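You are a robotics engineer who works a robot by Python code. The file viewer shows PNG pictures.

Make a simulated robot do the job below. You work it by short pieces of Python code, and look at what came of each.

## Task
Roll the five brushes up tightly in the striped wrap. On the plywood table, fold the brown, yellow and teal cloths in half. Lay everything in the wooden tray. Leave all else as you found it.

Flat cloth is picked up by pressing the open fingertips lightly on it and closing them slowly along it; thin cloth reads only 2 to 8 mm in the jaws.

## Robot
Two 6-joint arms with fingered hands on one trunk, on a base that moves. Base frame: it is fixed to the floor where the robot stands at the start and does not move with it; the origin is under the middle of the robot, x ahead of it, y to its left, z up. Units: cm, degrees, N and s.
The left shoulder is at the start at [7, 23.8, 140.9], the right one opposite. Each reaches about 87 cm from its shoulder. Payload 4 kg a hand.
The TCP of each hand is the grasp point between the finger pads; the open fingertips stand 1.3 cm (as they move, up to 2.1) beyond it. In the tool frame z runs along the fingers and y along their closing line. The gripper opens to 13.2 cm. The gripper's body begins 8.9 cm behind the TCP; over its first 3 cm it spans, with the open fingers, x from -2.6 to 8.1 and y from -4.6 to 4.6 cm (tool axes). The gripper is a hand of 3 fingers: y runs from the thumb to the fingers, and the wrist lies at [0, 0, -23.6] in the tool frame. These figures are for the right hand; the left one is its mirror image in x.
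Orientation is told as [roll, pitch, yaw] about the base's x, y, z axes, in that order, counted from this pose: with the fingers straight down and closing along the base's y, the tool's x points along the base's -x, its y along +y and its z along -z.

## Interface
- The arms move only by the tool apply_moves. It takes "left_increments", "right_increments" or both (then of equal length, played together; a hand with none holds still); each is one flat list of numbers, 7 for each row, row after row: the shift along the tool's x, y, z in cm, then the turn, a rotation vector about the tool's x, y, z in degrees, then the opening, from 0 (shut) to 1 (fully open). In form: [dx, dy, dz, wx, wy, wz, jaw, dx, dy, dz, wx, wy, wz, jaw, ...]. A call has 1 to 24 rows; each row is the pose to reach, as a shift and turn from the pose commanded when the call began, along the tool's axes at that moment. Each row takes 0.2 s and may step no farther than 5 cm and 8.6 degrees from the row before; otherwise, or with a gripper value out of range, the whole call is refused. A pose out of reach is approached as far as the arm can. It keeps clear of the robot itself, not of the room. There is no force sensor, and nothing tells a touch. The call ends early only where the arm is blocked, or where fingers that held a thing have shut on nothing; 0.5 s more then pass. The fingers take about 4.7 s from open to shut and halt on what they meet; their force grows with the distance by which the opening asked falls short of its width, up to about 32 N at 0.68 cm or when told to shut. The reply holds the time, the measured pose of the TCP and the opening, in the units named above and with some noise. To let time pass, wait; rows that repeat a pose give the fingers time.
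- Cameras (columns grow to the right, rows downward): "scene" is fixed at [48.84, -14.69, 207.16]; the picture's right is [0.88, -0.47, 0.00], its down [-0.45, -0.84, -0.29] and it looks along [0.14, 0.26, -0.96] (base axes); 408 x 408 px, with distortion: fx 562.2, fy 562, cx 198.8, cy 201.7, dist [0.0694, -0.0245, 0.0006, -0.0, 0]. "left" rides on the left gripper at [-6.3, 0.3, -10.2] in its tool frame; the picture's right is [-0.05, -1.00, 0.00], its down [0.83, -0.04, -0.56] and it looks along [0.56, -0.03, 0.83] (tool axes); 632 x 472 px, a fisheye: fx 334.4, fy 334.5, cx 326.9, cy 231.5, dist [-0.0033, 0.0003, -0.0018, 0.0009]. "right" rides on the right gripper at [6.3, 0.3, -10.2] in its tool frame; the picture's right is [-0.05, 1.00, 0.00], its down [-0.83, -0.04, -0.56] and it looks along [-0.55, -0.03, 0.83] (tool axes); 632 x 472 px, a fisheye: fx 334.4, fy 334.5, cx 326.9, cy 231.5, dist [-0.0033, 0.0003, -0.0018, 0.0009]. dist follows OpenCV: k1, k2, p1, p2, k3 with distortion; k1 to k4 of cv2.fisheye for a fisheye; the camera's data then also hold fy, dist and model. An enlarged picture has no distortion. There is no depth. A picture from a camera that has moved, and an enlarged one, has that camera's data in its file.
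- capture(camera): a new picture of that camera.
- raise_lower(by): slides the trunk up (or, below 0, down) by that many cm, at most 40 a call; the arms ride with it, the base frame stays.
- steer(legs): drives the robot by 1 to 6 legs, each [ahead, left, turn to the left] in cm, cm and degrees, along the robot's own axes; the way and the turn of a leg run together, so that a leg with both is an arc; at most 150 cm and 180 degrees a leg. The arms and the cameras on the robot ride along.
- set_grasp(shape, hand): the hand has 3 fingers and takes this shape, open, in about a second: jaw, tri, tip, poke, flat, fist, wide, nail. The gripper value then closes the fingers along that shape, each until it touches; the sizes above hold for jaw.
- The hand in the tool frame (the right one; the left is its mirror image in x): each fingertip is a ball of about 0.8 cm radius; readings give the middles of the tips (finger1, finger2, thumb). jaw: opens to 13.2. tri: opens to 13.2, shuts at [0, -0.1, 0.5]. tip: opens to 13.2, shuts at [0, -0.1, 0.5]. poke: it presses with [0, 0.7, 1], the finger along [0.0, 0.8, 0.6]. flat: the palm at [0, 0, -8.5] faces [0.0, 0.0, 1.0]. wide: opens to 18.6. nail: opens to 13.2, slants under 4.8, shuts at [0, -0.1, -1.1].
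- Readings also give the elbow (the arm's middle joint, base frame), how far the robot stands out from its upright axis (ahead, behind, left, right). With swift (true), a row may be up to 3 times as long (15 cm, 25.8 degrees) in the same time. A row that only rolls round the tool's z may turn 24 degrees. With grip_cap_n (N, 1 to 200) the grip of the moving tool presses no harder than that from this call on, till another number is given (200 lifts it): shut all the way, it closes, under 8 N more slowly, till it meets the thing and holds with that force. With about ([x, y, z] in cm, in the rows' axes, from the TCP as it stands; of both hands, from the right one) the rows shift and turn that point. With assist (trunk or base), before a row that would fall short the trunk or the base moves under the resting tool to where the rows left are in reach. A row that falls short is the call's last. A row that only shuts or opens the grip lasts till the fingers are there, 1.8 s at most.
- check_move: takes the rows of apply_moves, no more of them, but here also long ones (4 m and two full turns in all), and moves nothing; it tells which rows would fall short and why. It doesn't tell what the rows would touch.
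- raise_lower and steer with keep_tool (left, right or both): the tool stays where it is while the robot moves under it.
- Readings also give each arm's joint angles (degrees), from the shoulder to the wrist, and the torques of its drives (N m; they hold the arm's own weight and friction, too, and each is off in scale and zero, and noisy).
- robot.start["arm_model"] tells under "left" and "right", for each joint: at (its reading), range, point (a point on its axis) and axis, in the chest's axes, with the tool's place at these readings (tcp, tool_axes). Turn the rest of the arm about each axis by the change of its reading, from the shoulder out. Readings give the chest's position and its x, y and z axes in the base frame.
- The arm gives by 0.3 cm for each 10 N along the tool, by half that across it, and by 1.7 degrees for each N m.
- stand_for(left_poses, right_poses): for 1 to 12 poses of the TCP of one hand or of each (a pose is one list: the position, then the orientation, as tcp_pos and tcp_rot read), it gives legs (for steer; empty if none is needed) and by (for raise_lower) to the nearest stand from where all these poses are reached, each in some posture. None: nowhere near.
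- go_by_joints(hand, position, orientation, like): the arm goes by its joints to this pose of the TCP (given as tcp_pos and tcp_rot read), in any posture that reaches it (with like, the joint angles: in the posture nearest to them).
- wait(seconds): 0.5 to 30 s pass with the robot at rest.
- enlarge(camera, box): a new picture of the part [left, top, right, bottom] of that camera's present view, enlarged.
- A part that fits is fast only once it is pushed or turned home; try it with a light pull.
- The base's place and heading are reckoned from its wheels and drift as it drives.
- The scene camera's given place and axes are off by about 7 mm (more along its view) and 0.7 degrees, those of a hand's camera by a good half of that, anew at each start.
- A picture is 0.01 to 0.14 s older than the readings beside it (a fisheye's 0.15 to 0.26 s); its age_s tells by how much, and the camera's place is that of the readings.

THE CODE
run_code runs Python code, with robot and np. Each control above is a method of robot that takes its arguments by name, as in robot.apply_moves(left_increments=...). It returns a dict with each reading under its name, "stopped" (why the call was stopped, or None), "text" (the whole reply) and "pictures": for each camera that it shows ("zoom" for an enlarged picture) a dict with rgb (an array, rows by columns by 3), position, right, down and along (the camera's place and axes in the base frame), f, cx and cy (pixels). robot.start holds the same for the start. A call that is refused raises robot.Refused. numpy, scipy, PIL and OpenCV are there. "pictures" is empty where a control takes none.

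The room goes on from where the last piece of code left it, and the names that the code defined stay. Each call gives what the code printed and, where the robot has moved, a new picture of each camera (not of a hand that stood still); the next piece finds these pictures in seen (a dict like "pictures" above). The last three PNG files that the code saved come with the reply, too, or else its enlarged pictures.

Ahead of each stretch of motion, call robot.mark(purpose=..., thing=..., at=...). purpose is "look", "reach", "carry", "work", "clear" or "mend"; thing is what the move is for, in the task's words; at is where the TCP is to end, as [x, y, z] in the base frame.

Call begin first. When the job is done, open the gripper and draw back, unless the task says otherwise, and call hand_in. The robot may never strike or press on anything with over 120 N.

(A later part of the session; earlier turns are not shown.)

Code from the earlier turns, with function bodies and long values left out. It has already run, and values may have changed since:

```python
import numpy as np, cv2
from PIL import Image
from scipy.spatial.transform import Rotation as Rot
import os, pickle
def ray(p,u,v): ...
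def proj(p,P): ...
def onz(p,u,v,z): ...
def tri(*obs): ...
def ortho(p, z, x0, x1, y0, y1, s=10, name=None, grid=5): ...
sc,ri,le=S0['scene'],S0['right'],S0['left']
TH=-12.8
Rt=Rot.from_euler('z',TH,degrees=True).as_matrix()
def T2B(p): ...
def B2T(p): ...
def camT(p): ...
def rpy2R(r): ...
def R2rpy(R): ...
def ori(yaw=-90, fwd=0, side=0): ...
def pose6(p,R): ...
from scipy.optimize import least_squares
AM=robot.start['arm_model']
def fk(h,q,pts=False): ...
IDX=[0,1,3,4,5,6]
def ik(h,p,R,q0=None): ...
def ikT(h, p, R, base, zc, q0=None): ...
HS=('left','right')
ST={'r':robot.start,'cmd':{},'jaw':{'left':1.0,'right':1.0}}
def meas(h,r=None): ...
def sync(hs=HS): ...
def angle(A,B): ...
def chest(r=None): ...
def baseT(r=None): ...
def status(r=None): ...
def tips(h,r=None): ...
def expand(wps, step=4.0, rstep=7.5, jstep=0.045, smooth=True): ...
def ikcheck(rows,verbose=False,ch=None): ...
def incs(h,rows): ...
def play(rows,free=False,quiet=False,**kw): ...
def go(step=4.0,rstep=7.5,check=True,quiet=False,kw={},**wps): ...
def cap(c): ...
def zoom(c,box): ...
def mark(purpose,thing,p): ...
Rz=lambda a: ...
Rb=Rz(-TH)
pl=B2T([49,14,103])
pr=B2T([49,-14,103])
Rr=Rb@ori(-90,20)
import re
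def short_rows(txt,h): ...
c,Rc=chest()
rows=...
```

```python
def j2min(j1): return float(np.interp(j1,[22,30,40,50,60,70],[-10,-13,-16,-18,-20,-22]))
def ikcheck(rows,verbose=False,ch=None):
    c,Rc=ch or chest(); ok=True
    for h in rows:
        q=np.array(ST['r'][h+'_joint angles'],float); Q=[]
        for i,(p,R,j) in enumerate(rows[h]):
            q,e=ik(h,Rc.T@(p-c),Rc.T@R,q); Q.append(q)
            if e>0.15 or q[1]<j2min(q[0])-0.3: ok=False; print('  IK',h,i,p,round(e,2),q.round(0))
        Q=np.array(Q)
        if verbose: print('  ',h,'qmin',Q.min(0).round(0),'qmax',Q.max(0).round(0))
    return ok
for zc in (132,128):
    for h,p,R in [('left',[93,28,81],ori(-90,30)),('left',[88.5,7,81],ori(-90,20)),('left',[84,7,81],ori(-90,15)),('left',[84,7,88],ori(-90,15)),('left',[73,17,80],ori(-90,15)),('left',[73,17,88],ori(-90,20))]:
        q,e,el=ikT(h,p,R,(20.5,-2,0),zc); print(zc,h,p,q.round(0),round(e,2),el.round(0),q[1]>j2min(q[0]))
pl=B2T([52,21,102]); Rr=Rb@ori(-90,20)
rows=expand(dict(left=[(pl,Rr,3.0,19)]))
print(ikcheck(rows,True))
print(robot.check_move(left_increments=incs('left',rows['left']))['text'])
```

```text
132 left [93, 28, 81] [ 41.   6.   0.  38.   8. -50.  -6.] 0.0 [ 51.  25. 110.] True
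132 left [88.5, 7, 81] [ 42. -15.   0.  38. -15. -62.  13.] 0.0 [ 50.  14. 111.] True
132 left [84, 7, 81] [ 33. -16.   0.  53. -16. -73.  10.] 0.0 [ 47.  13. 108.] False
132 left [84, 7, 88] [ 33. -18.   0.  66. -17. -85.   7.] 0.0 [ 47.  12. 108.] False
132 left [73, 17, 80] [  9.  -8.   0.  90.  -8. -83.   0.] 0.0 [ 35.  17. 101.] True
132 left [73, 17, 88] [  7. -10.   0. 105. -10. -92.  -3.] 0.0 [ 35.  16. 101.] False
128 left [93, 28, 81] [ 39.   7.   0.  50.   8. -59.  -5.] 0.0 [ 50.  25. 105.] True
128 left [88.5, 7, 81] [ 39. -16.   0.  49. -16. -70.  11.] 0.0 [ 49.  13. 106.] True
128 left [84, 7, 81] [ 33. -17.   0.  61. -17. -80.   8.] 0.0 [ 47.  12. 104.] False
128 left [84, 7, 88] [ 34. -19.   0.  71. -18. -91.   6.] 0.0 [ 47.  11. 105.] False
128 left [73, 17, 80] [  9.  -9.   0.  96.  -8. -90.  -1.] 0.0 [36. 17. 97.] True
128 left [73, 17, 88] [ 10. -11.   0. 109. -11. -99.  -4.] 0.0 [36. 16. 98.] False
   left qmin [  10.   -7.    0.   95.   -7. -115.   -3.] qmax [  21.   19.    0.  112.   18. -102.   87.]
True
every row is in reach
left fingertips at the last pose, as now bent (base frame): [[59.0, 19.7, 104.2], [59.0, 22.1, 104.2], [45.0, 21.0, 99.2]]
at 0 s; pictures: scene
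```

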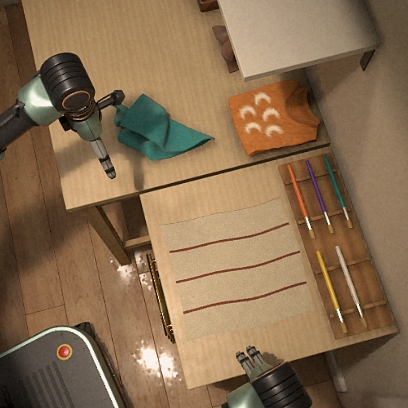

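```python
mark('reach','brushes',pl)
play(rows)
print(ST['r']['left_fingertips'])
L1=ST['pics']['left']
```

```text
t 5.0 stopped None base [-0.05  0.11 12.7 ] chest z 140.85
  left p [ 45.97  31.97 102.13] err [-0.09 -0.03  0.13] ang 0.2 open 2.88 q [  10.   -7.    0.  113.   -7. -102.   -3.]
  right p [61.4  -8.48 92.98] err [-0.01 -0.05 -0.01] ang 0.0 open 13.2 q [ 31.  -2.   0.  68.  -2. -99. -89.]
[[-1.2, 2.26, 0.52], [1.17, 2.27, 0.56], [-0.02, -2.44, 0.37]]
Traceback (most recent call last):
  File "code13", line 4, in <module>
    L1=ST['pics']['left']
       ~~~~~~~~~~^^^^^^^^
KeyError: 'left'
at 5 s; pictures: scene, left
```

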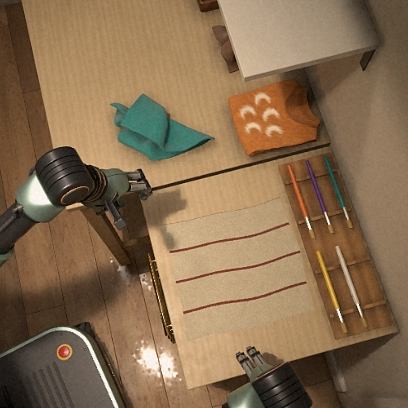

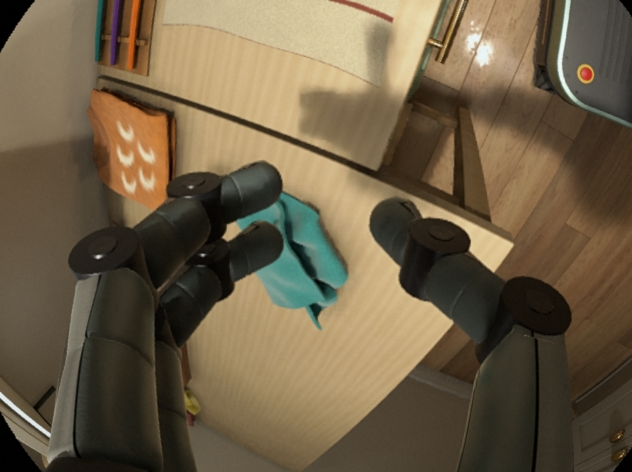

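```python
L1=cap('left'); SC1=cap('scene')
z1=zoom('left',[130,320,290,472])
z2=zoom('left',[220,170,380,340])
im=ortho(L1,78.7,20,105,25,165,s=6,name='o1.png',grid=10)
Image.fromarray(z1['rgb']).save('z1.png');Image.fromarray(z2['rgb']).save('z2.png')
print(onz(L1,190,403,80))
```

```text
[ 75.02 141.17  80.  ]
at 5 s; pictures: o1.png, z1.png, z2.png
```

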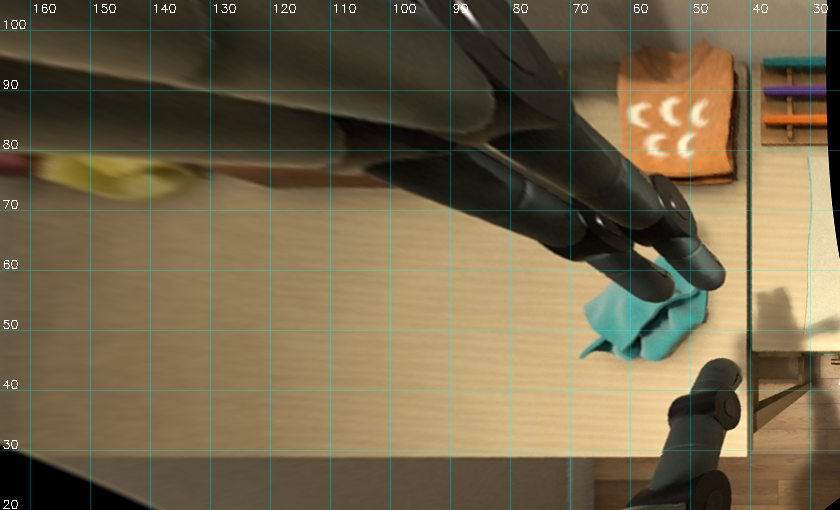

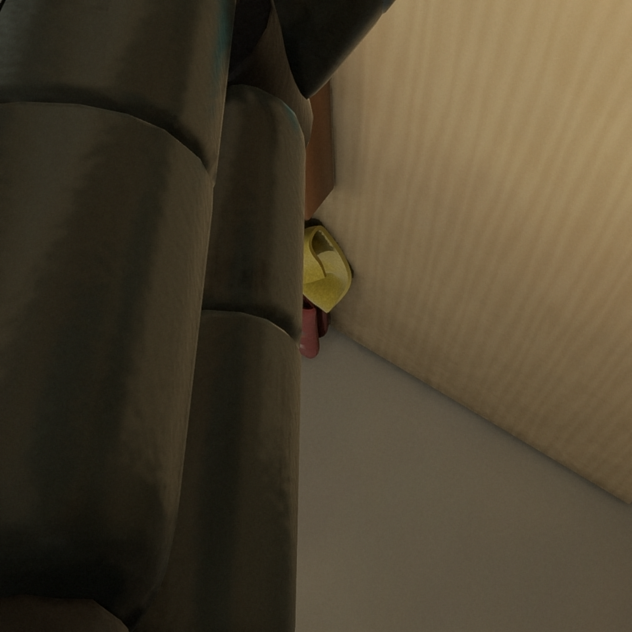

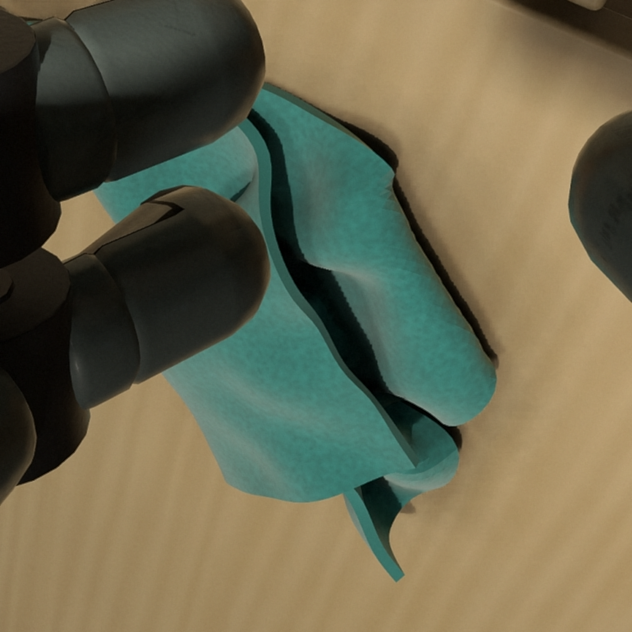

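```python
def drive(u,v,hd=0,**kw):
    b=baseT(); d=np.array([u-b[0],v-b[1],0]); dl=hd-b[2]
    loc=Rz(-(b[2]+dl/2))@d/np.sinc(np.radians(dl/2)/np.pi)
    r=robot.steer(legs=[[float(loc[0]),float(loc[1]),float(dl)]],**kw); ST['r']=r; sync(); status(); return r
def trunk(z,**kw):
    r=robot.raise_lower(by=float(z-ST['r']['chest position'][2]),**kw); ST['r']=r; sync(); status(); return r
mark('reach','brushes',[70.5,16.5,91])
drive(18.5,-4.5,0)
trunk(130)
```

```text
t 7.3 stopped None base [18.38 -4.44 -0.1 ] chest z 140.85
  left p [ 70.36  16.27 102.15] err [0. 0. 0.] ang 0.0 open 2.9 q [  10.   -7.    0.  113.   -7. -102.   -3.]
  right p [ 76.49 -26.55  92.99] err [0. 0. 0.] ang 0.0 open 13.2 q [ 31.  -2.   0.  68.  -2. -99. -89.]
t 9.2 stopped None base [18.37 -4.44 -0.1 ] chest z 129.98
  left p [70.31 16.33 91.43] err [0. 0. 0.] ang 0.0 open 2.9 q [  10.   -7.    0.  113.   -7. -102.   -3.]
  right p [ 76.46 -26.49  82.25] err [0. 0. 0.] ang 0.0 open 13.2 q [ 31.  -2.   0.  68.  -2. -99. -89.]
at 9 s; pictures: scene, right, left
```

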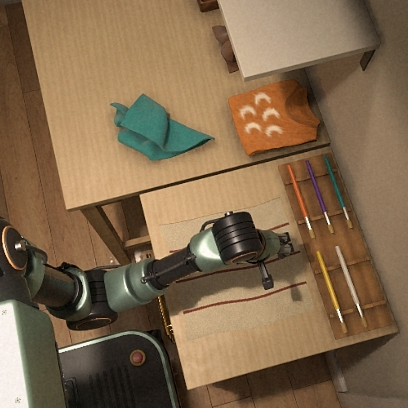

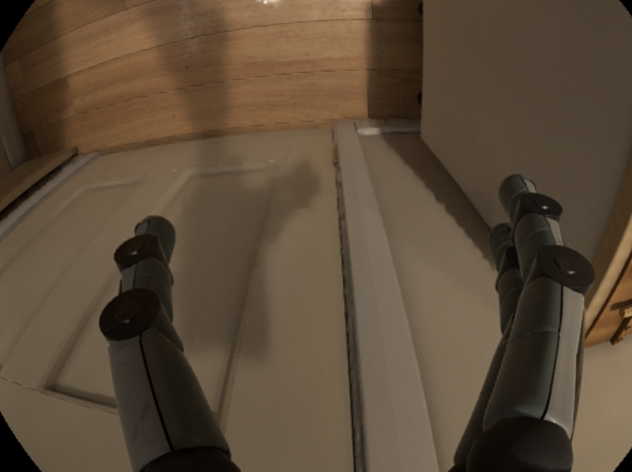

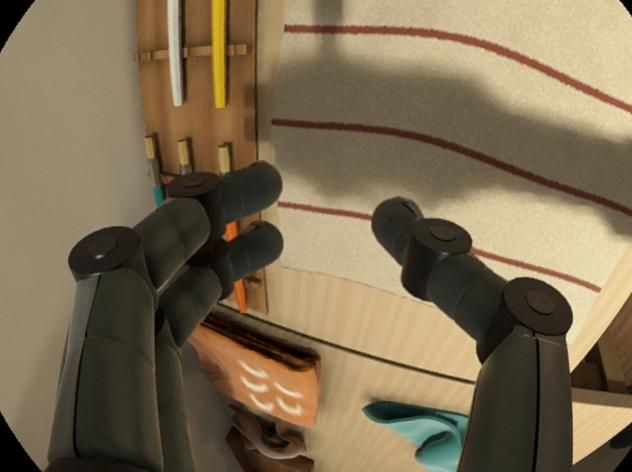

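```python
L2=cap('left'); SC2=cap('scene')
Z2a=zoom('left',[110,0,310,200]); Z2b=zoom('left',[170,190,330,350])
Image.fromarray(Z2a['rgb']).save('z1.png');Image.fromarray(Z2b['rgb']).save('z2.png')
im=ortho(L2,78.7,45,100,-5,50,s=14,name='o1.png',grid=5)
print(L2['position'])
```

```text
[ 67.06   9.94 101.04]
at 9 s; pictures: z1.png, z2.png, o1.png
```

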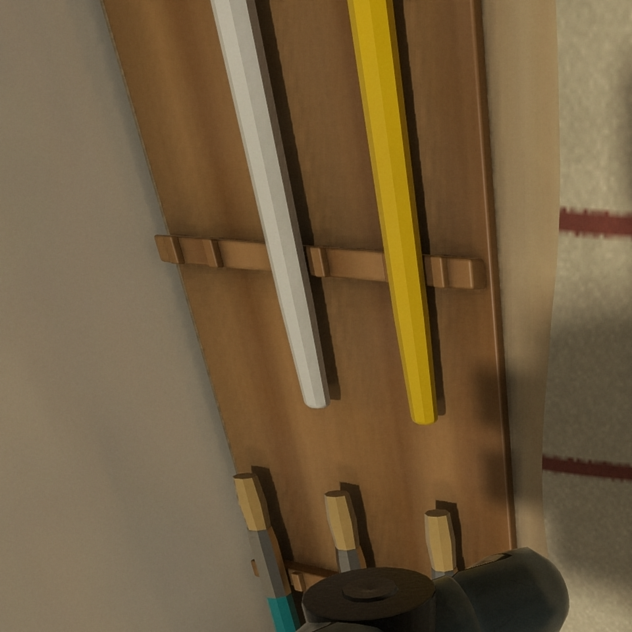

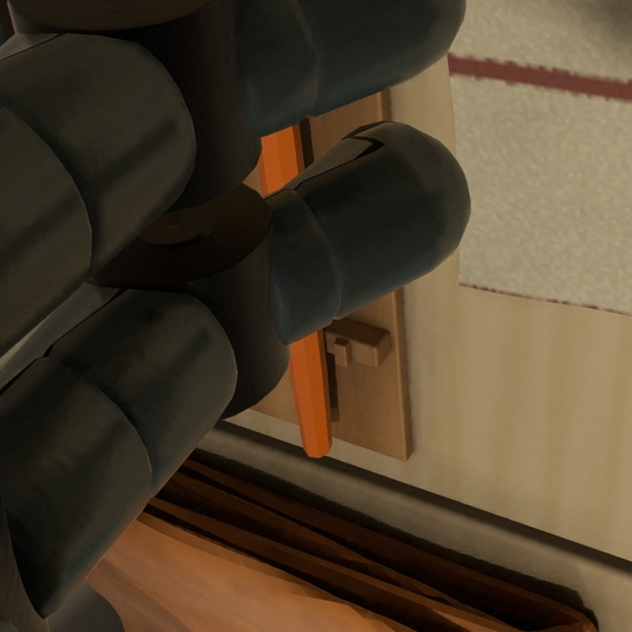

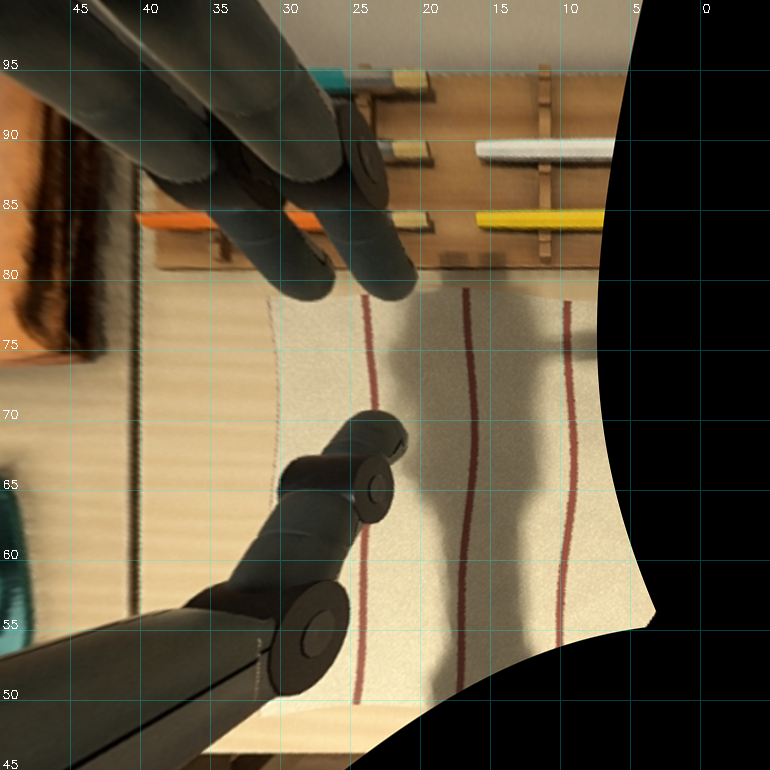

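```python
mark('reach','orange brush',[82.8,28,81])
go(left=[([81.6,28,86.0],ori(-90,14),2.6)])
L3=cap('left')
Z3=zoom('left',[230,60,430,330])
Image.fromarray(Z3['rgb']).save('z1.png')
im=ortho(L3,78.7,70,100,10,45,s=22,name='o1.png',grid=5)
```

```text
t 11.3 stopped None base [18.37 -4.44 -0.1 ] chest z 129.98
  left p [81.68 27.96 85.77] err [ 0.08 -0.04 -0.23] ang 0.2 open 2.64 q [ 31.  11.   0.  71.  11. -89.  -4.]
  right p [ 76.46 -26.46  82.18] err [ 0.    0.03 -0.07] ang 0.0 open 13.2 q [ 31.  -2.   0.  68.  -2. -99. -89.]
at 11 s; pictures: scene, left, z1.png, o1.png
```

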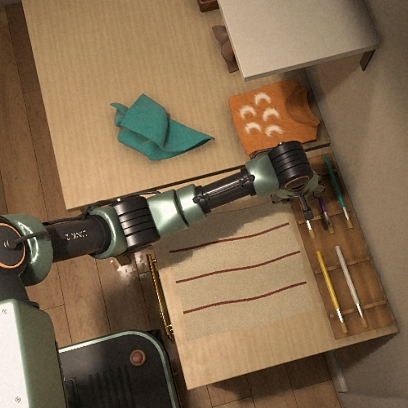

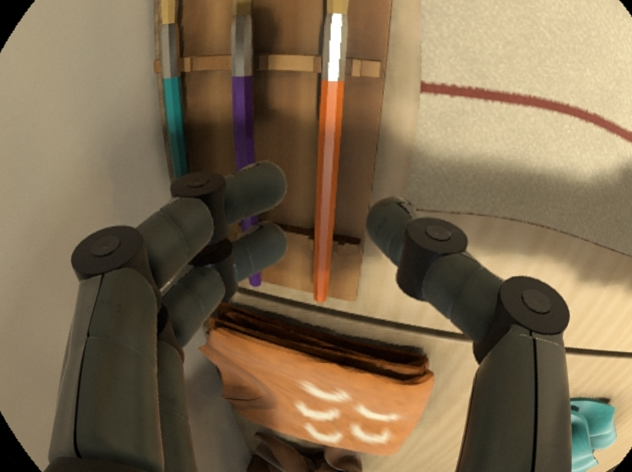

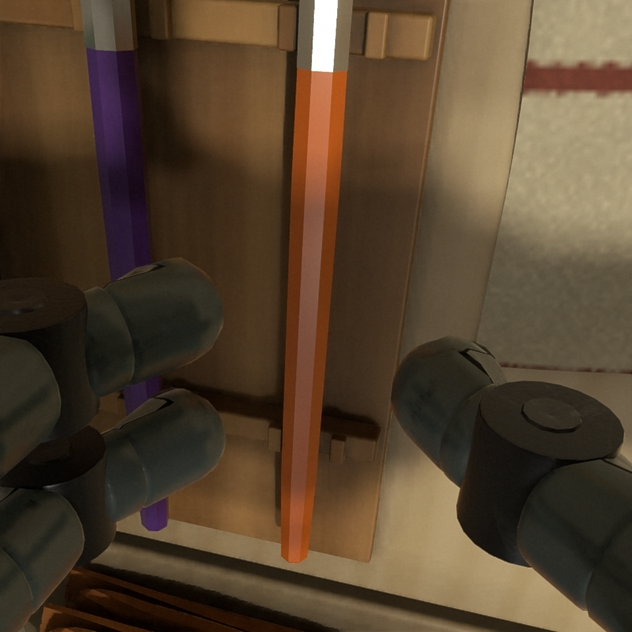

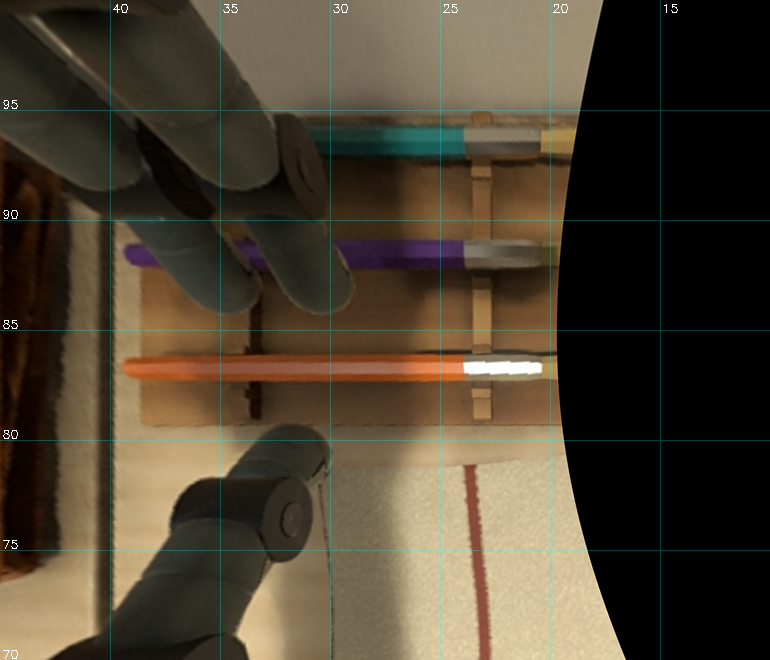

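```python
print('orange end',tri((Z2b,317,452),(Z3,294,558)))
print('rack corner top',tri((Z2b,407,460),(Z3,371,562)))
print('stripe end',tri((Z2b,449,65),(Z3,526,76)))
print('wrap corner',tri((Z2b,459,285),(Z3,476,365)))
print('ridge corner',tri((Z2b,377,367),(Z3,373,459)))
Z3b=zoom('left',[130,0,430,160])
Image.fromarray(Z3b['rgb']).save('z1.png')
print('left stripe end L1/L2',tri((L1,393,20),(L2,600,290)))
for z in (78.5,78.7,79): print(z,onz(Z2b,449,65,z),onz(Z3,526,76,z))
```

```text
orange end (array([82.78, 37.4 , 80.57]), [0.08, 0.08])
rack corner top (array([80.53, 38.27, 79.14]), [0.06, 0.06])
stripe end (array([78.77, 23.71, 79.07]), [0.12, 0.12])
wrap corner (array([78.57, 30.5 , 79.14]), [0.07, 0.07])
ridge corner (array([80.8 , 33.53, 80.03]), [0.13, 0.13])
left stripe end L1/L2 (array([50.06, 24.26, 79.16]), [0.01, 0.01])
78.5 [79.   24.17 78.5 ] [78.83 23.69 78.5 ]
78.7 [78.9  24.05 78.7 ] [78.84 23.67 78.7 ]
79 [78.74 23.86 79.  ] [78.85 23.63 79.  ]
at 11 s; pictures: z1.png
```

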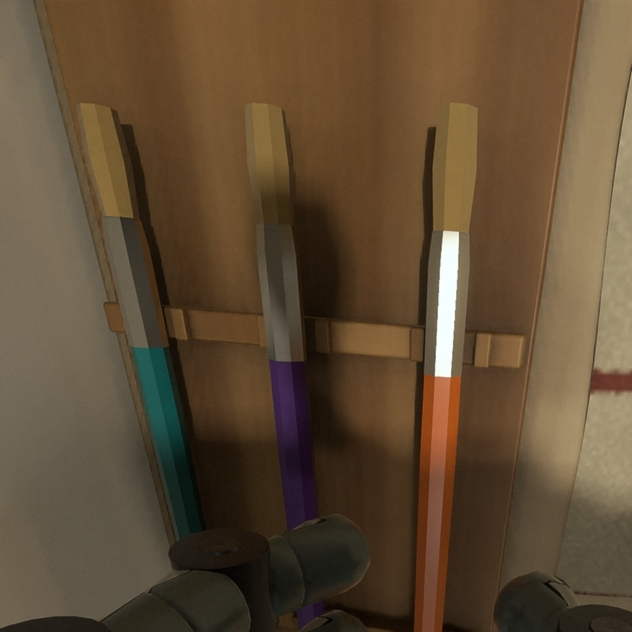

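```python
def draw_tips(p,h,name,r=None):
    im=np.ascontiguousarray(p['rgb']).copy()
    for t in tips(h,r):
        o=p['position']; d=t-o; D=np.linalg.norm(d); d/=D
        a=np.cross(d,[1,0,0]);a/=np.linalg.norm(a);b=np.cross(d,a)
        pts=np.array([t+0.8*(np.cos(s)*a+np.sin(s)*b) for s in np.linspace(0,2*np.pi,40)])
        cv2.polylines(im,[np.round(proj(p,pts)).astype(np.int32)],True,(255,255,0),1)
    Image.fromarray(im).save(name)
draw_tips(Z3,'left','z1.png')
zb=80.6
for n,(u,v) in dict(o_tip=(463,105),o_fer=(442,377),p_tip=(262,105),p_fer=(287,361),t_tip=(95,105),t_fer=(150,347)).items(): print(n,onz(Z3b,u,v,zb))
print('o_end',onz(Z3,294,558,zb),'p_end',onz(Z3,154,524,zb))
print('y',onz(Z2a,424,420,zb),onz(Z2a,369,5,zb),'w',onz(Z2a,316,403,zb),onz(Z2a,231,5,zb))
print('tips from L2',onz(Z2a,437,513,zb),onz(Z2a,337,494,zb),onz(Z2a,245,477,zb))
print('o_tip',tri((Z3b,463,105),(Z2a,437,513)),'p',tri((Z3b,262,105),(Z2a,337,494)),'t',tri((Z3b,95,105),(Z2a,245,477)))
print(tips('left'))
```

```text
o_tip [82.75 18.39 80.6 ]
o_fer [82.85 23.71 80.6 ]
p_tip [87.47 18.41 80.6 ]
p_fer [87.42 23.69 80.6 ]
t_tip [91.98 18.42 80.6 ]
t_fer [91.92 23.68 80.6 ]
o_end [82.79 37.26 80.6 ] p_end [87.39 37.15 80.6 ]
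y [82.84 15.43 80.6 ] [82.89  5.24 80.6 ] w [87.42 15.42 80.6 ] [87.48  5.15 80.6 ]
tips from L2 [82.79 18.68 80.6 ] [87.32 18.69 80.6 ] [91.88 18.73 80.6 ]
o_tip (array([82.62, 18.51, 80.91]), [0.07, 0.07]) p (array([87.21, 18.54, 80.86]), [0.13, 0.13]) t (array([91.55, 18.55, 80.98]), [0.09, 0.09])
[[83.8  26.78 85.81]
 [83.91 29.11 85.75]
 [79.67 27.96 84.86]]
at 11 s; pictures: z1.png
```

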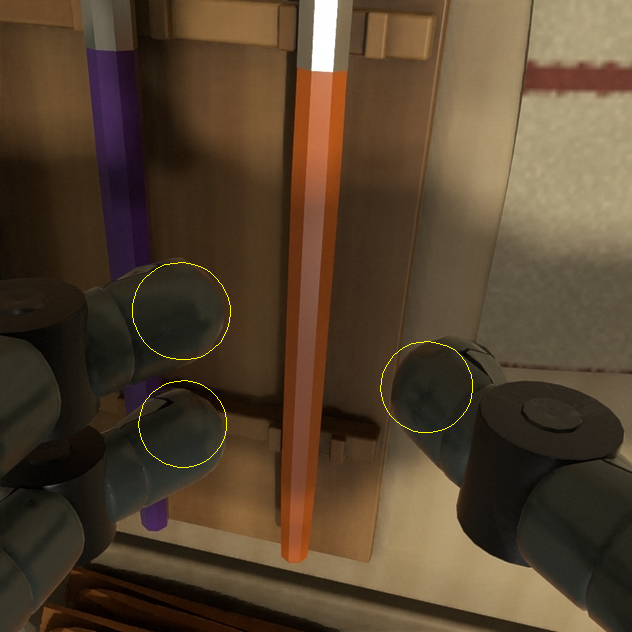

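```python
def at_pads(c,R,d=0.45): return np.array(c,float)-d*R[:,2]
BR=dict(orange=(82.8,27.8),purple=(87.35,27.8),teal=(91.85,27.8),yellow=(82.85,6.0),white=(87.4,6.0))
R=ori(-90,14); g=at_pads([82.8,27.8,80.7],R)
mark('reach','orange brush',g)
go(left=[(g-1.5*R[:,2],R,2.2),(g,R,2.2,2)],step=3,quiet=True)
go(left=[(g,R,0.0)],kw=dict(grip_cap_n=8))
print(tips('left'))
mark('carry','orange brush',[70.8,16.5,80.6])
go(left=[(g+[0,0,0.8],R,None),(g+[-0.5,0,2.5],R,None),([76,21.5,84.2],ori(-90,12),None),([71.0,16.7,82.8],ori(-90,10),None)],step=3.5)
```

```text
t 14.7 stopped None base [18.37 -4.44 -0.1 ] chest z 129.98
  left p [82.79 27.76 81.2 ] err [ 0.1  -0.04  0.06] ang 0.2 open 0.05 q [ 33.  10.   0.  60.  10. -79.  -5.]
  right p [ 76.42 -26.48  82.18] err [-0.03  0.01 -0.07] ang 0.0 open 13.2 q [ 31.  -2.   0.  68.  -2. -99. -89.]
[[83.79 26.56 80.92]
 [83.71 28.92 80.95]
 [82.36 27.79 80.7 ]]
STOPPED stopped in row 5 (left hand): the held thing left the tool; the commanded pose is now the measured one
t 16.1 stopped stopped in row 5 (left hand): the held thing left the tool; the commanded pose is now the measured one base [18.37 -4.44 -0.1 ] chest z 129.98
  left p [77.07 22.51 84.05] err [6.07 5.81 1.25] ang 2.6 open 0.0 q [ 23.   5.   0.  83.   5. -93.  -1.]
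  right p [ 76.41 -26.51  82.18] err [-0.05 -0.02 -0.07] ang 0.0 open 13.2 q [ 31.  -2.   0.  68.  -2. -99. -89.]
Traceback (most recent call last):
  File "code20", line 10, in <module>
    go(left=[(g+[0,0,0.8],R,None),(g+[-0.5,0,2.5],R,None),([76,21.5,84.2],ori(-90,12),None),([71.0,16.7,82.8],ori(-90,10),None)],step=3.5)
    ~~^^^^^^^^^^^^^^^^^^^^^^^^^^^^^^^^^^^^^^^^^^^^^^^^^^^^^^^^^^^^^^^^^^^^^^^^^^^^^^^^^^^^^^^^^^^^^^^^^^^^^^^^^^^^^^^^^^^^^^^^^^^^^^^^^^^^
  File "code10", line 73, in go
    if not ok: raise RuntimeError('stopped')
               ^^^^^^^^^^^^^^^^^^^^^^^^^^^^^
RuntimeError: stopped
at 16 s; pictures: scene, left
```

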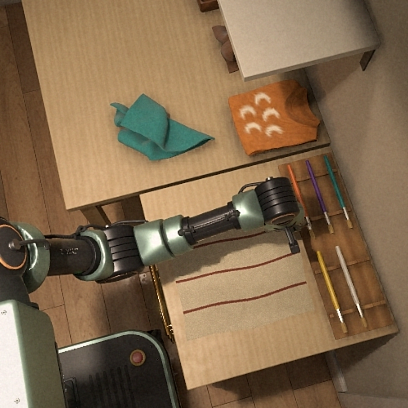

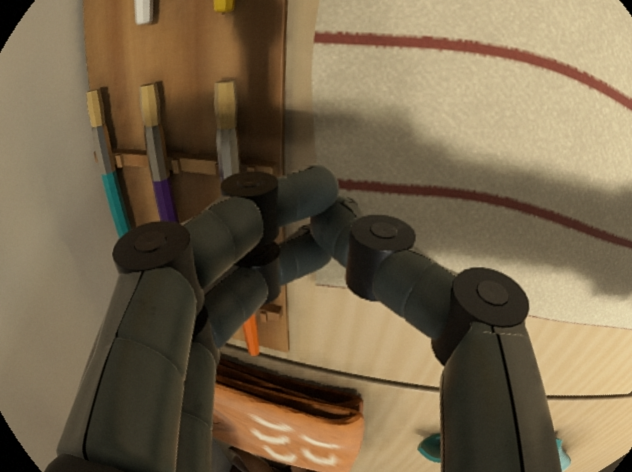

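```python
L4=cap('left'); print(L4['position'],L3['position'],L2['position'])
Z4=zoom('left',[70,50,330,230]); Z4b=zoom('left',[210,250,350,380])
ZS=zoom('scene',[275,145,365,245])
Image.fromarray(Z4['rgb']).save('z1.png');Image.fromarray(Z4b['rgb']).save('z2.png');Image.fromarray(ZS['rgb']).save('z3.png')
print(ST['r']['text'])
```

```text
[75.11 16.13 93.99] [79.45 21.58 95.67] [ 67.06   9.94 101.04]
time: 16.1
left_tcp_pos: [80.14, 4.88, 84.05]
left_tcp_rot: [12.6, 0.0, -102.7]
left_opening: 0.0
left_shape: jaw
left_fingertips: [[-1.2, 0.47, 0.51], [1.15, 0.65, 0.5], [-0.02, -0.55, 0.29]]
left_joint angles: [22.6, 5.0, 0.0, 82.9, 5.0, -92.8, -0.6]
left_joint torques: [13.29, -0.17, 0.66, 5.6, -0.11, -0.04, 0.03]
left_elbow: [44.3, 12.4, 101.7]
right_tcp_pos: [68.64, -42.78, 82.18]
right_tcp_rot: [0.0, 0.1, -12.8]
right_opening: 13.2
right_shape: jaw
right_fingertips: [[1.17, 7.41, 0.47], [-1.26, 7.31, 0.53], [-0.08, -7.43, 0.37]]
right_joint angles: [31.1, -2.3, 0.0, 67.6, -2.0, -98.7, -89.1]
right_joint torques: [15.87, -1.12, 0.74, 4.62, 0.05, 0.05, -0.03]
right_elbow: [37.5, -36.3, 104.2]
left joints allow a turn about the tool's z of: [170.0, -170.0]
trunk travel left (down, up): [-74.6, 19.4]
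robot x, y, heading: [16.93, -8.4, -12.9]
stands out: [63.0, 26.0, 32.0, 30.0]
chest position: [17.25, -8.74, 129.98]
chest axes: [[0.9753, -0.221, -0.0025], [0.221, 0.9753, 0.0002], [0.0024, -0.0008, 1.0]]
stopped in row 5 (left hand): the held thing left the tool; the commanded pose is now the measured one
at 16 s; pictures: z1.png, z2.png, z3.png
```

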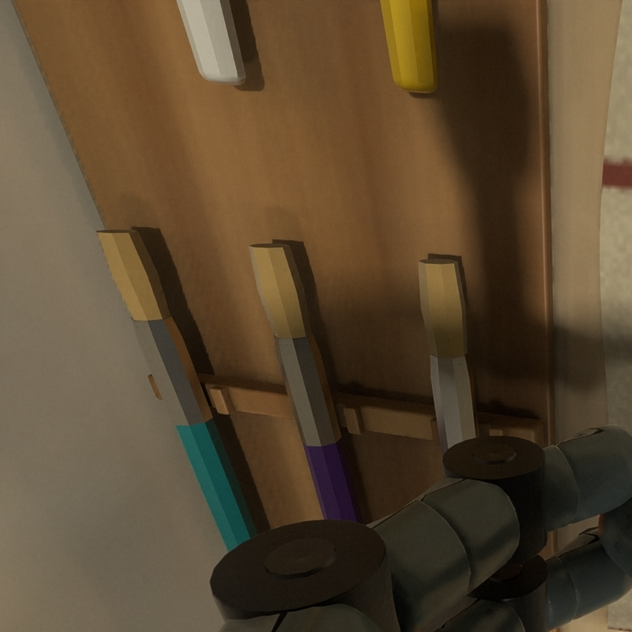

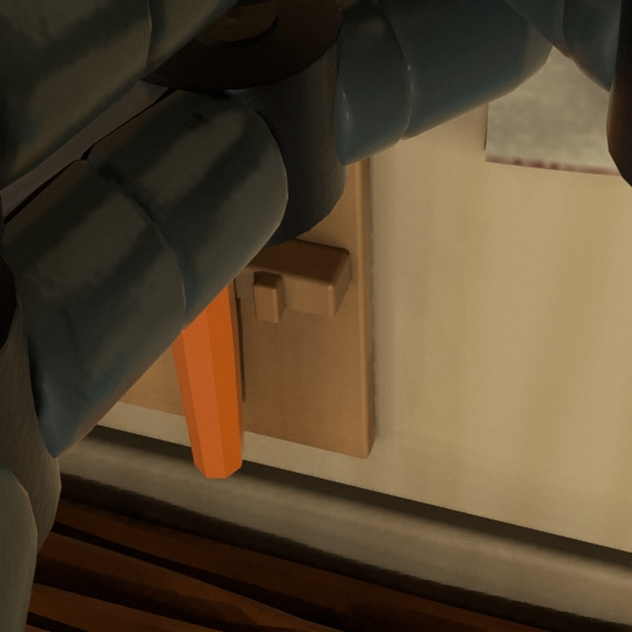

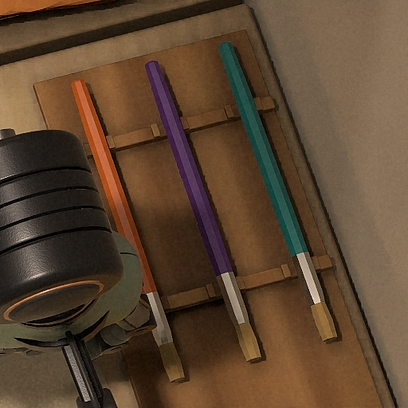

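```python
print('p_fer',tri((Z3b,287,361),(Z4,322,444)))
print('t_fer',tri((Z3b,150,347),(Z4,195,424)))
print('p_tip',tri((Z3b,262,105),(Z4,268,245),(Z2a,337,494)))
print('t_tip',tri((Z3b,95,105),(Z4,115,232),(Z2a,245,477)))
print('y_end',tri((Z2a,424,420),(Z4,416,88)))
print('rack corner',tri((Z2b,407,460),(Z3,371,562),(Z4b,368,458)))
print('wrap corner',tri((Z2b,459,285),(Z3,476,365),(Z4b,486,161)))
print('o_tip now',onz(Z4,438,261,80.6),'o_end now',onz(Z4b,218,470,80.6))
def crop_tips(p,h,r,box,name,k=4):
    im=cv2.resize(np.ascontiguousarray(p['rgb'][box[1]:box[3],box[0]:box[2]]),None,fx=k,fy=k,interpolation=cv2.INTER_CUBIC)
    im=np.clip((im/255.)**0.6*255,0,255).astype(np.uint8)
    for t in tips(h,r):
        o=p['position']; d=t-o; d/=np.linalg.norm(d)
        a=np.cross(d,[1,0,0]);a/=np.linalg.norm(a);b=np.cross(d,a)
        pts=np.array([t+0.8*(np.cos(s)*a+np.sin(s)*b) for s in np.linspace(0,2*np.pi,40)])
        cv2.polylines(im,[np.round((proj(p,pts)-box[:2]+0.5)*k-0.5).astype(np.int32)],True,(255,255,0),1)
    Image.fromarray(im).save(name)
crop_tips(camT(le),'left',robot.start,[60,140,580,290],'z1.png',3)
crop_tips(L4,'left',ST['r'],[240,140,400,290],'z2.png',5)
```

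```text
p_fer (array([87.52, 23.77, 80.32]), [0.06, 0.06])
t_fer (array([92.04, 23.73, 80.39]), [0.05, 0.05])
p_tip (array([87.26, 18.44, 80.71]), [0.14, 0.23, 0.21])
t_tip (array([91.64, 18.45, 80.85]), [0.11, 0.22, 0.18])
y_end (array([81.93, 15.11, 81.8 ]), [0.01, 0.01])
rack corner (array([80.46, 38.27, 79.14]), [0.08, 0.11, 0.14])
wrap corner (array([78.52, 30.53, 79.02]), [0.13, 0.09, 0.16])
o_tip now [82.59 18.22 80.6 ] o_end now [82.59 37.43 80.6 ]
at 16 s; pictures: z1.png, z2.png
```

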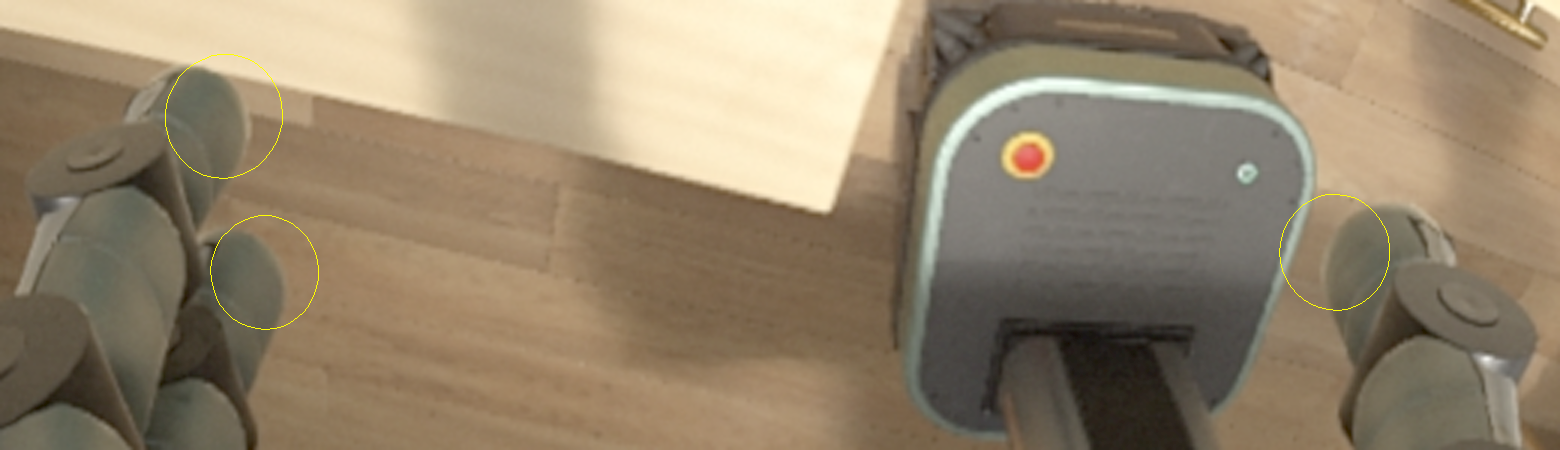

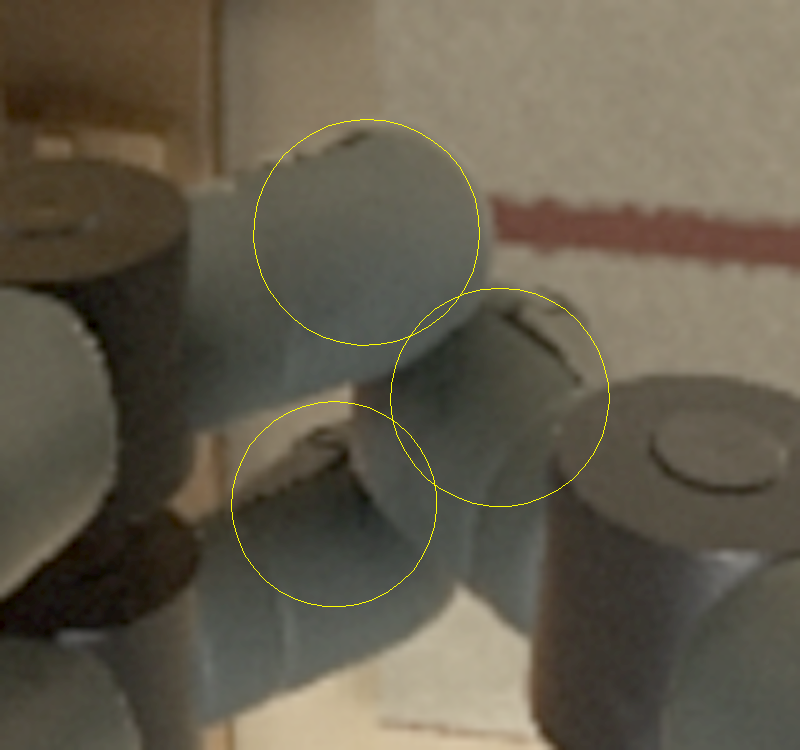

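```python
crop_tips(camT(ri),'right',robot.start,[80,140,600,290],'z1.png',3)
Image.fromarray(cv2.resize(le['rgb'],None,fx=2,fy=2,interpolation=cv2.INTER_CUBIC)).save('z2.png')
Image.fromarray(cv2.resize(L1['rgb'],None,fx=2,fy=2,interpolation=cv2.INTER_CUBIC)).save('z3.png')
```

```text
at 16 s; pictures: z1.png, z2.png, z3.png
```

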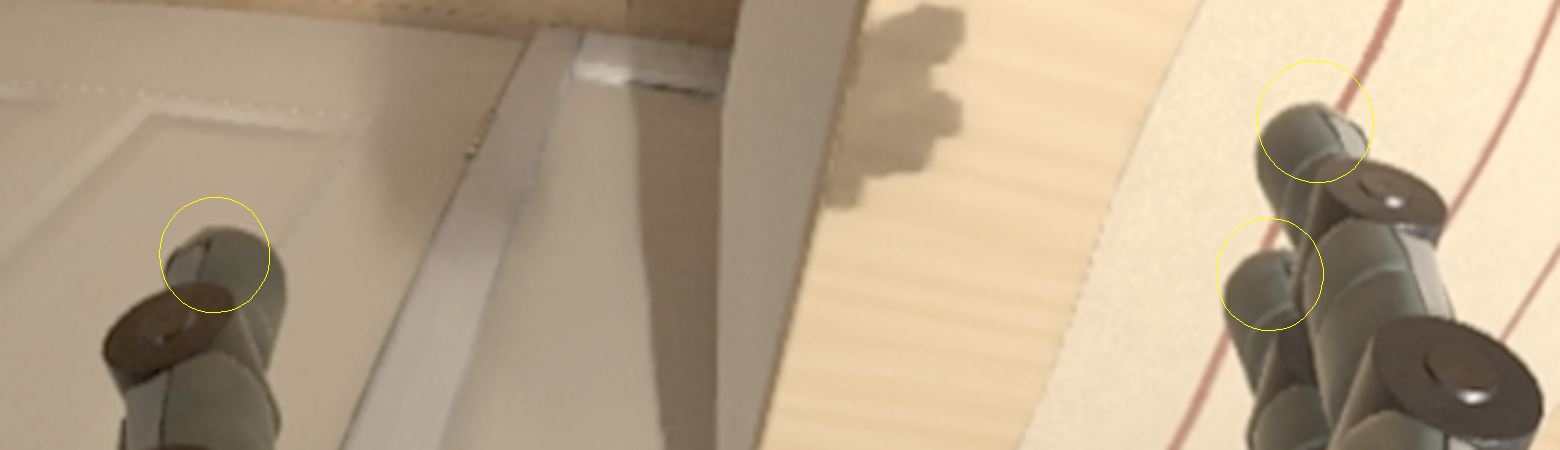

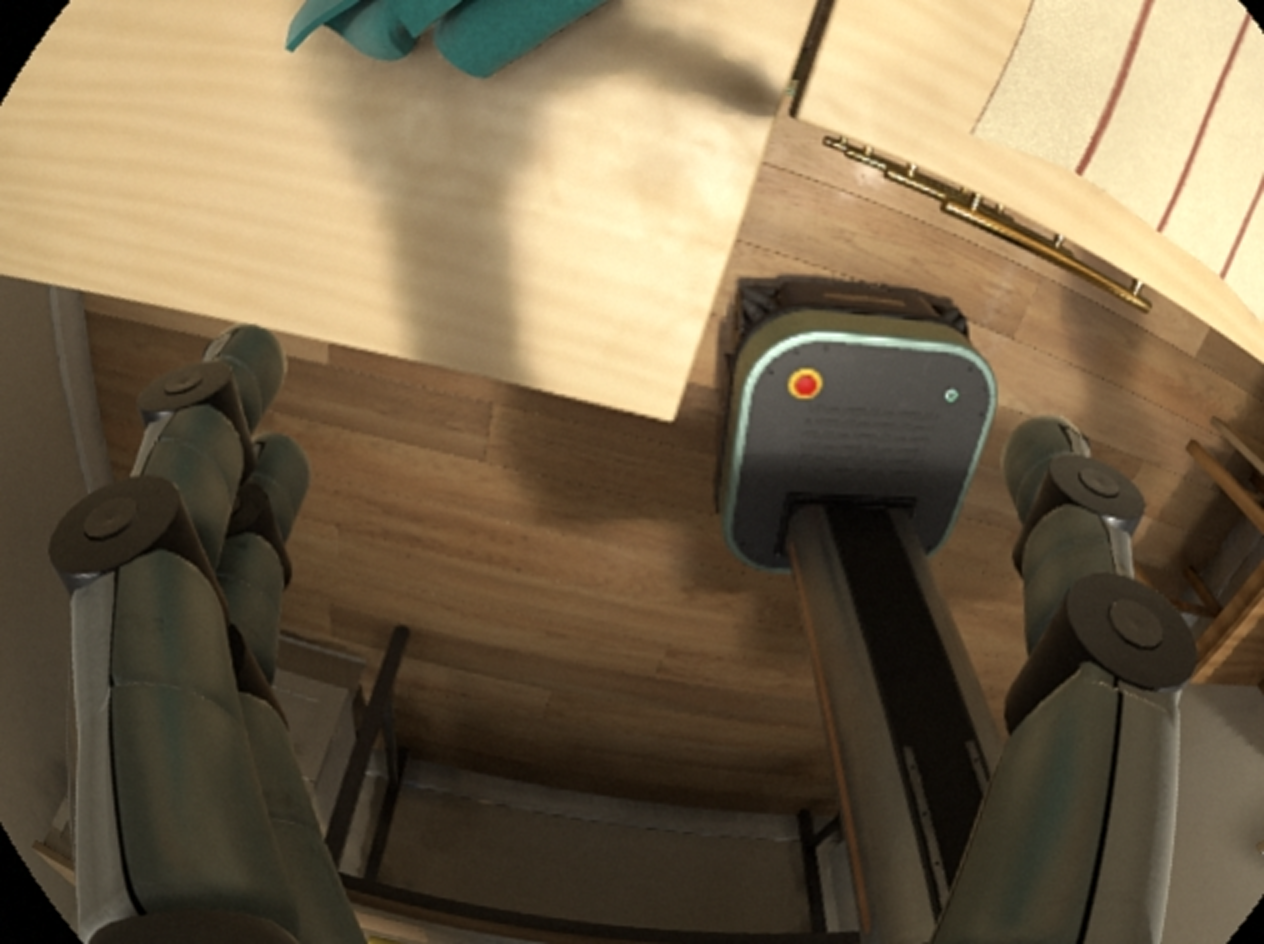

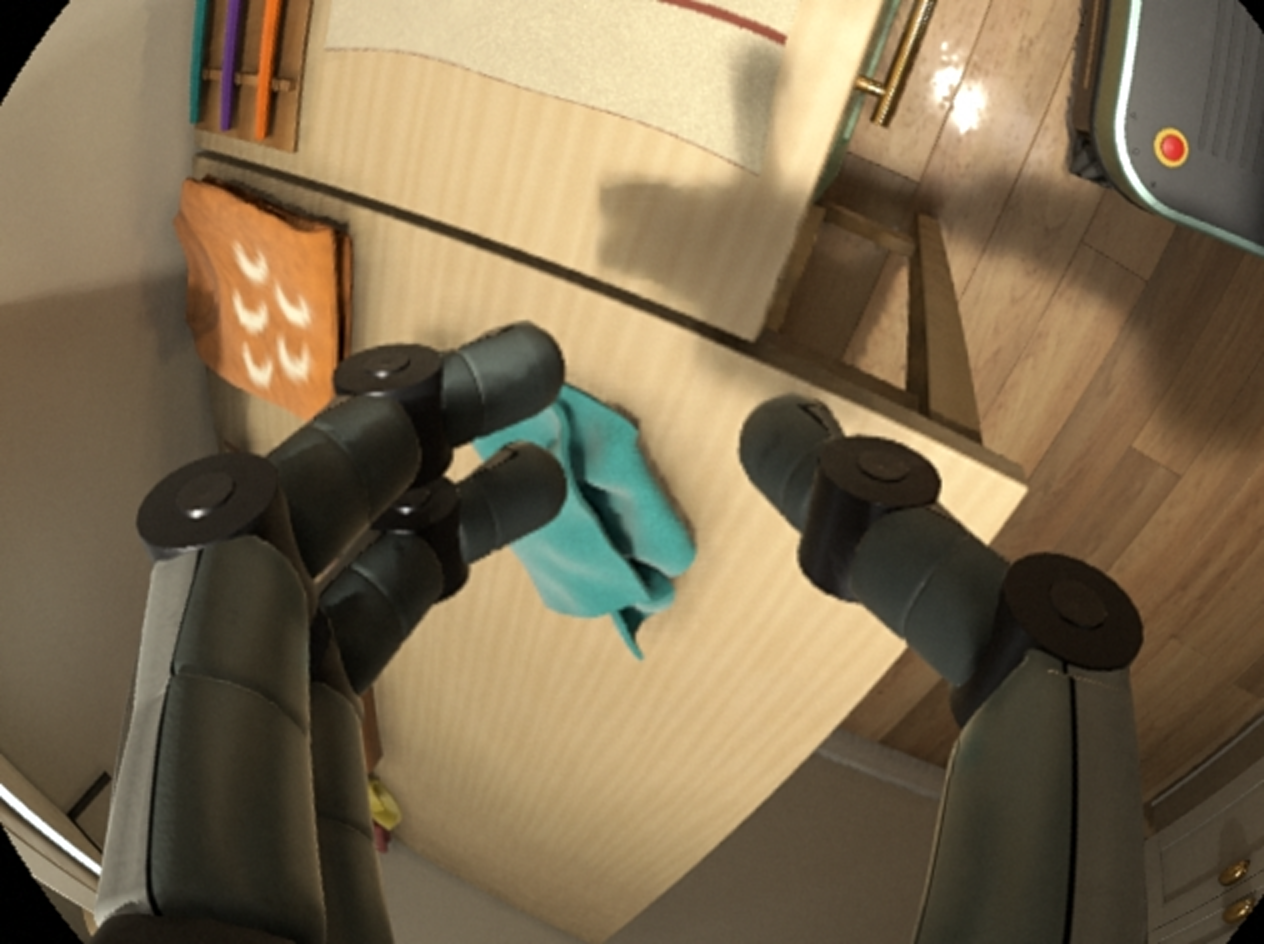

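```python
print(sorted(os.listdir('.')))
im=Image.open('003_zoom.png'); print(im.info)
Image.fromarray(cv2.resize(ri['rgb'],None,fx=2,fy=2,interpolation=cv2.INTER_CUBIC)).save('z2.png')
Image.fromarray(cv2.resize(sc['rgb'],None,fx=3,fy=3,interpolation=cv2.INTER_CUBIC)).save('z3.png')
Image.fromarray(cv2.resize(L2['rgb'],None,fx=2,fy=2,interpolation=cv2.INTER_CUBIC)).save('z1.png')
```

```text
['.link', '.mark', '.new', '.shown', 'now.json', 'o1.png', 'o2.png', 'o3.png', 'pics', 'printed.txt', 'z1.png', 'z2.png', 'z3.png']
Traceback (most recent call last):
  File "code24", line 3, in <module>
    im=Image.open('003_zoom.png'); print(im.info)
FileNotFoundError: [Errno 2] No such file or directory: '003_zoom.png'
at 16 s; pictures: none, as the robot has not moved
```

```python
Image.fromarray(cv2.resize(L2['rgb'],None,fx=2,fy=2,interpolation=cv2.INTER_CUBIC)).save('z1.png')
Image.fromarray(cv2.resize(ri['rgb'],None,fx=2,fy=2,interpolation=cv2.INTER_CUBIC)).save('z2.png')
Image.fromarray(cv2.resize(sc['rgb'],None,fx=3,fy=3,interpolation=cv2.INTER_CUBIC)).save('z3.png')
```

```text
at 16 s; pictures: z1.png, z2.png, z3.png
```

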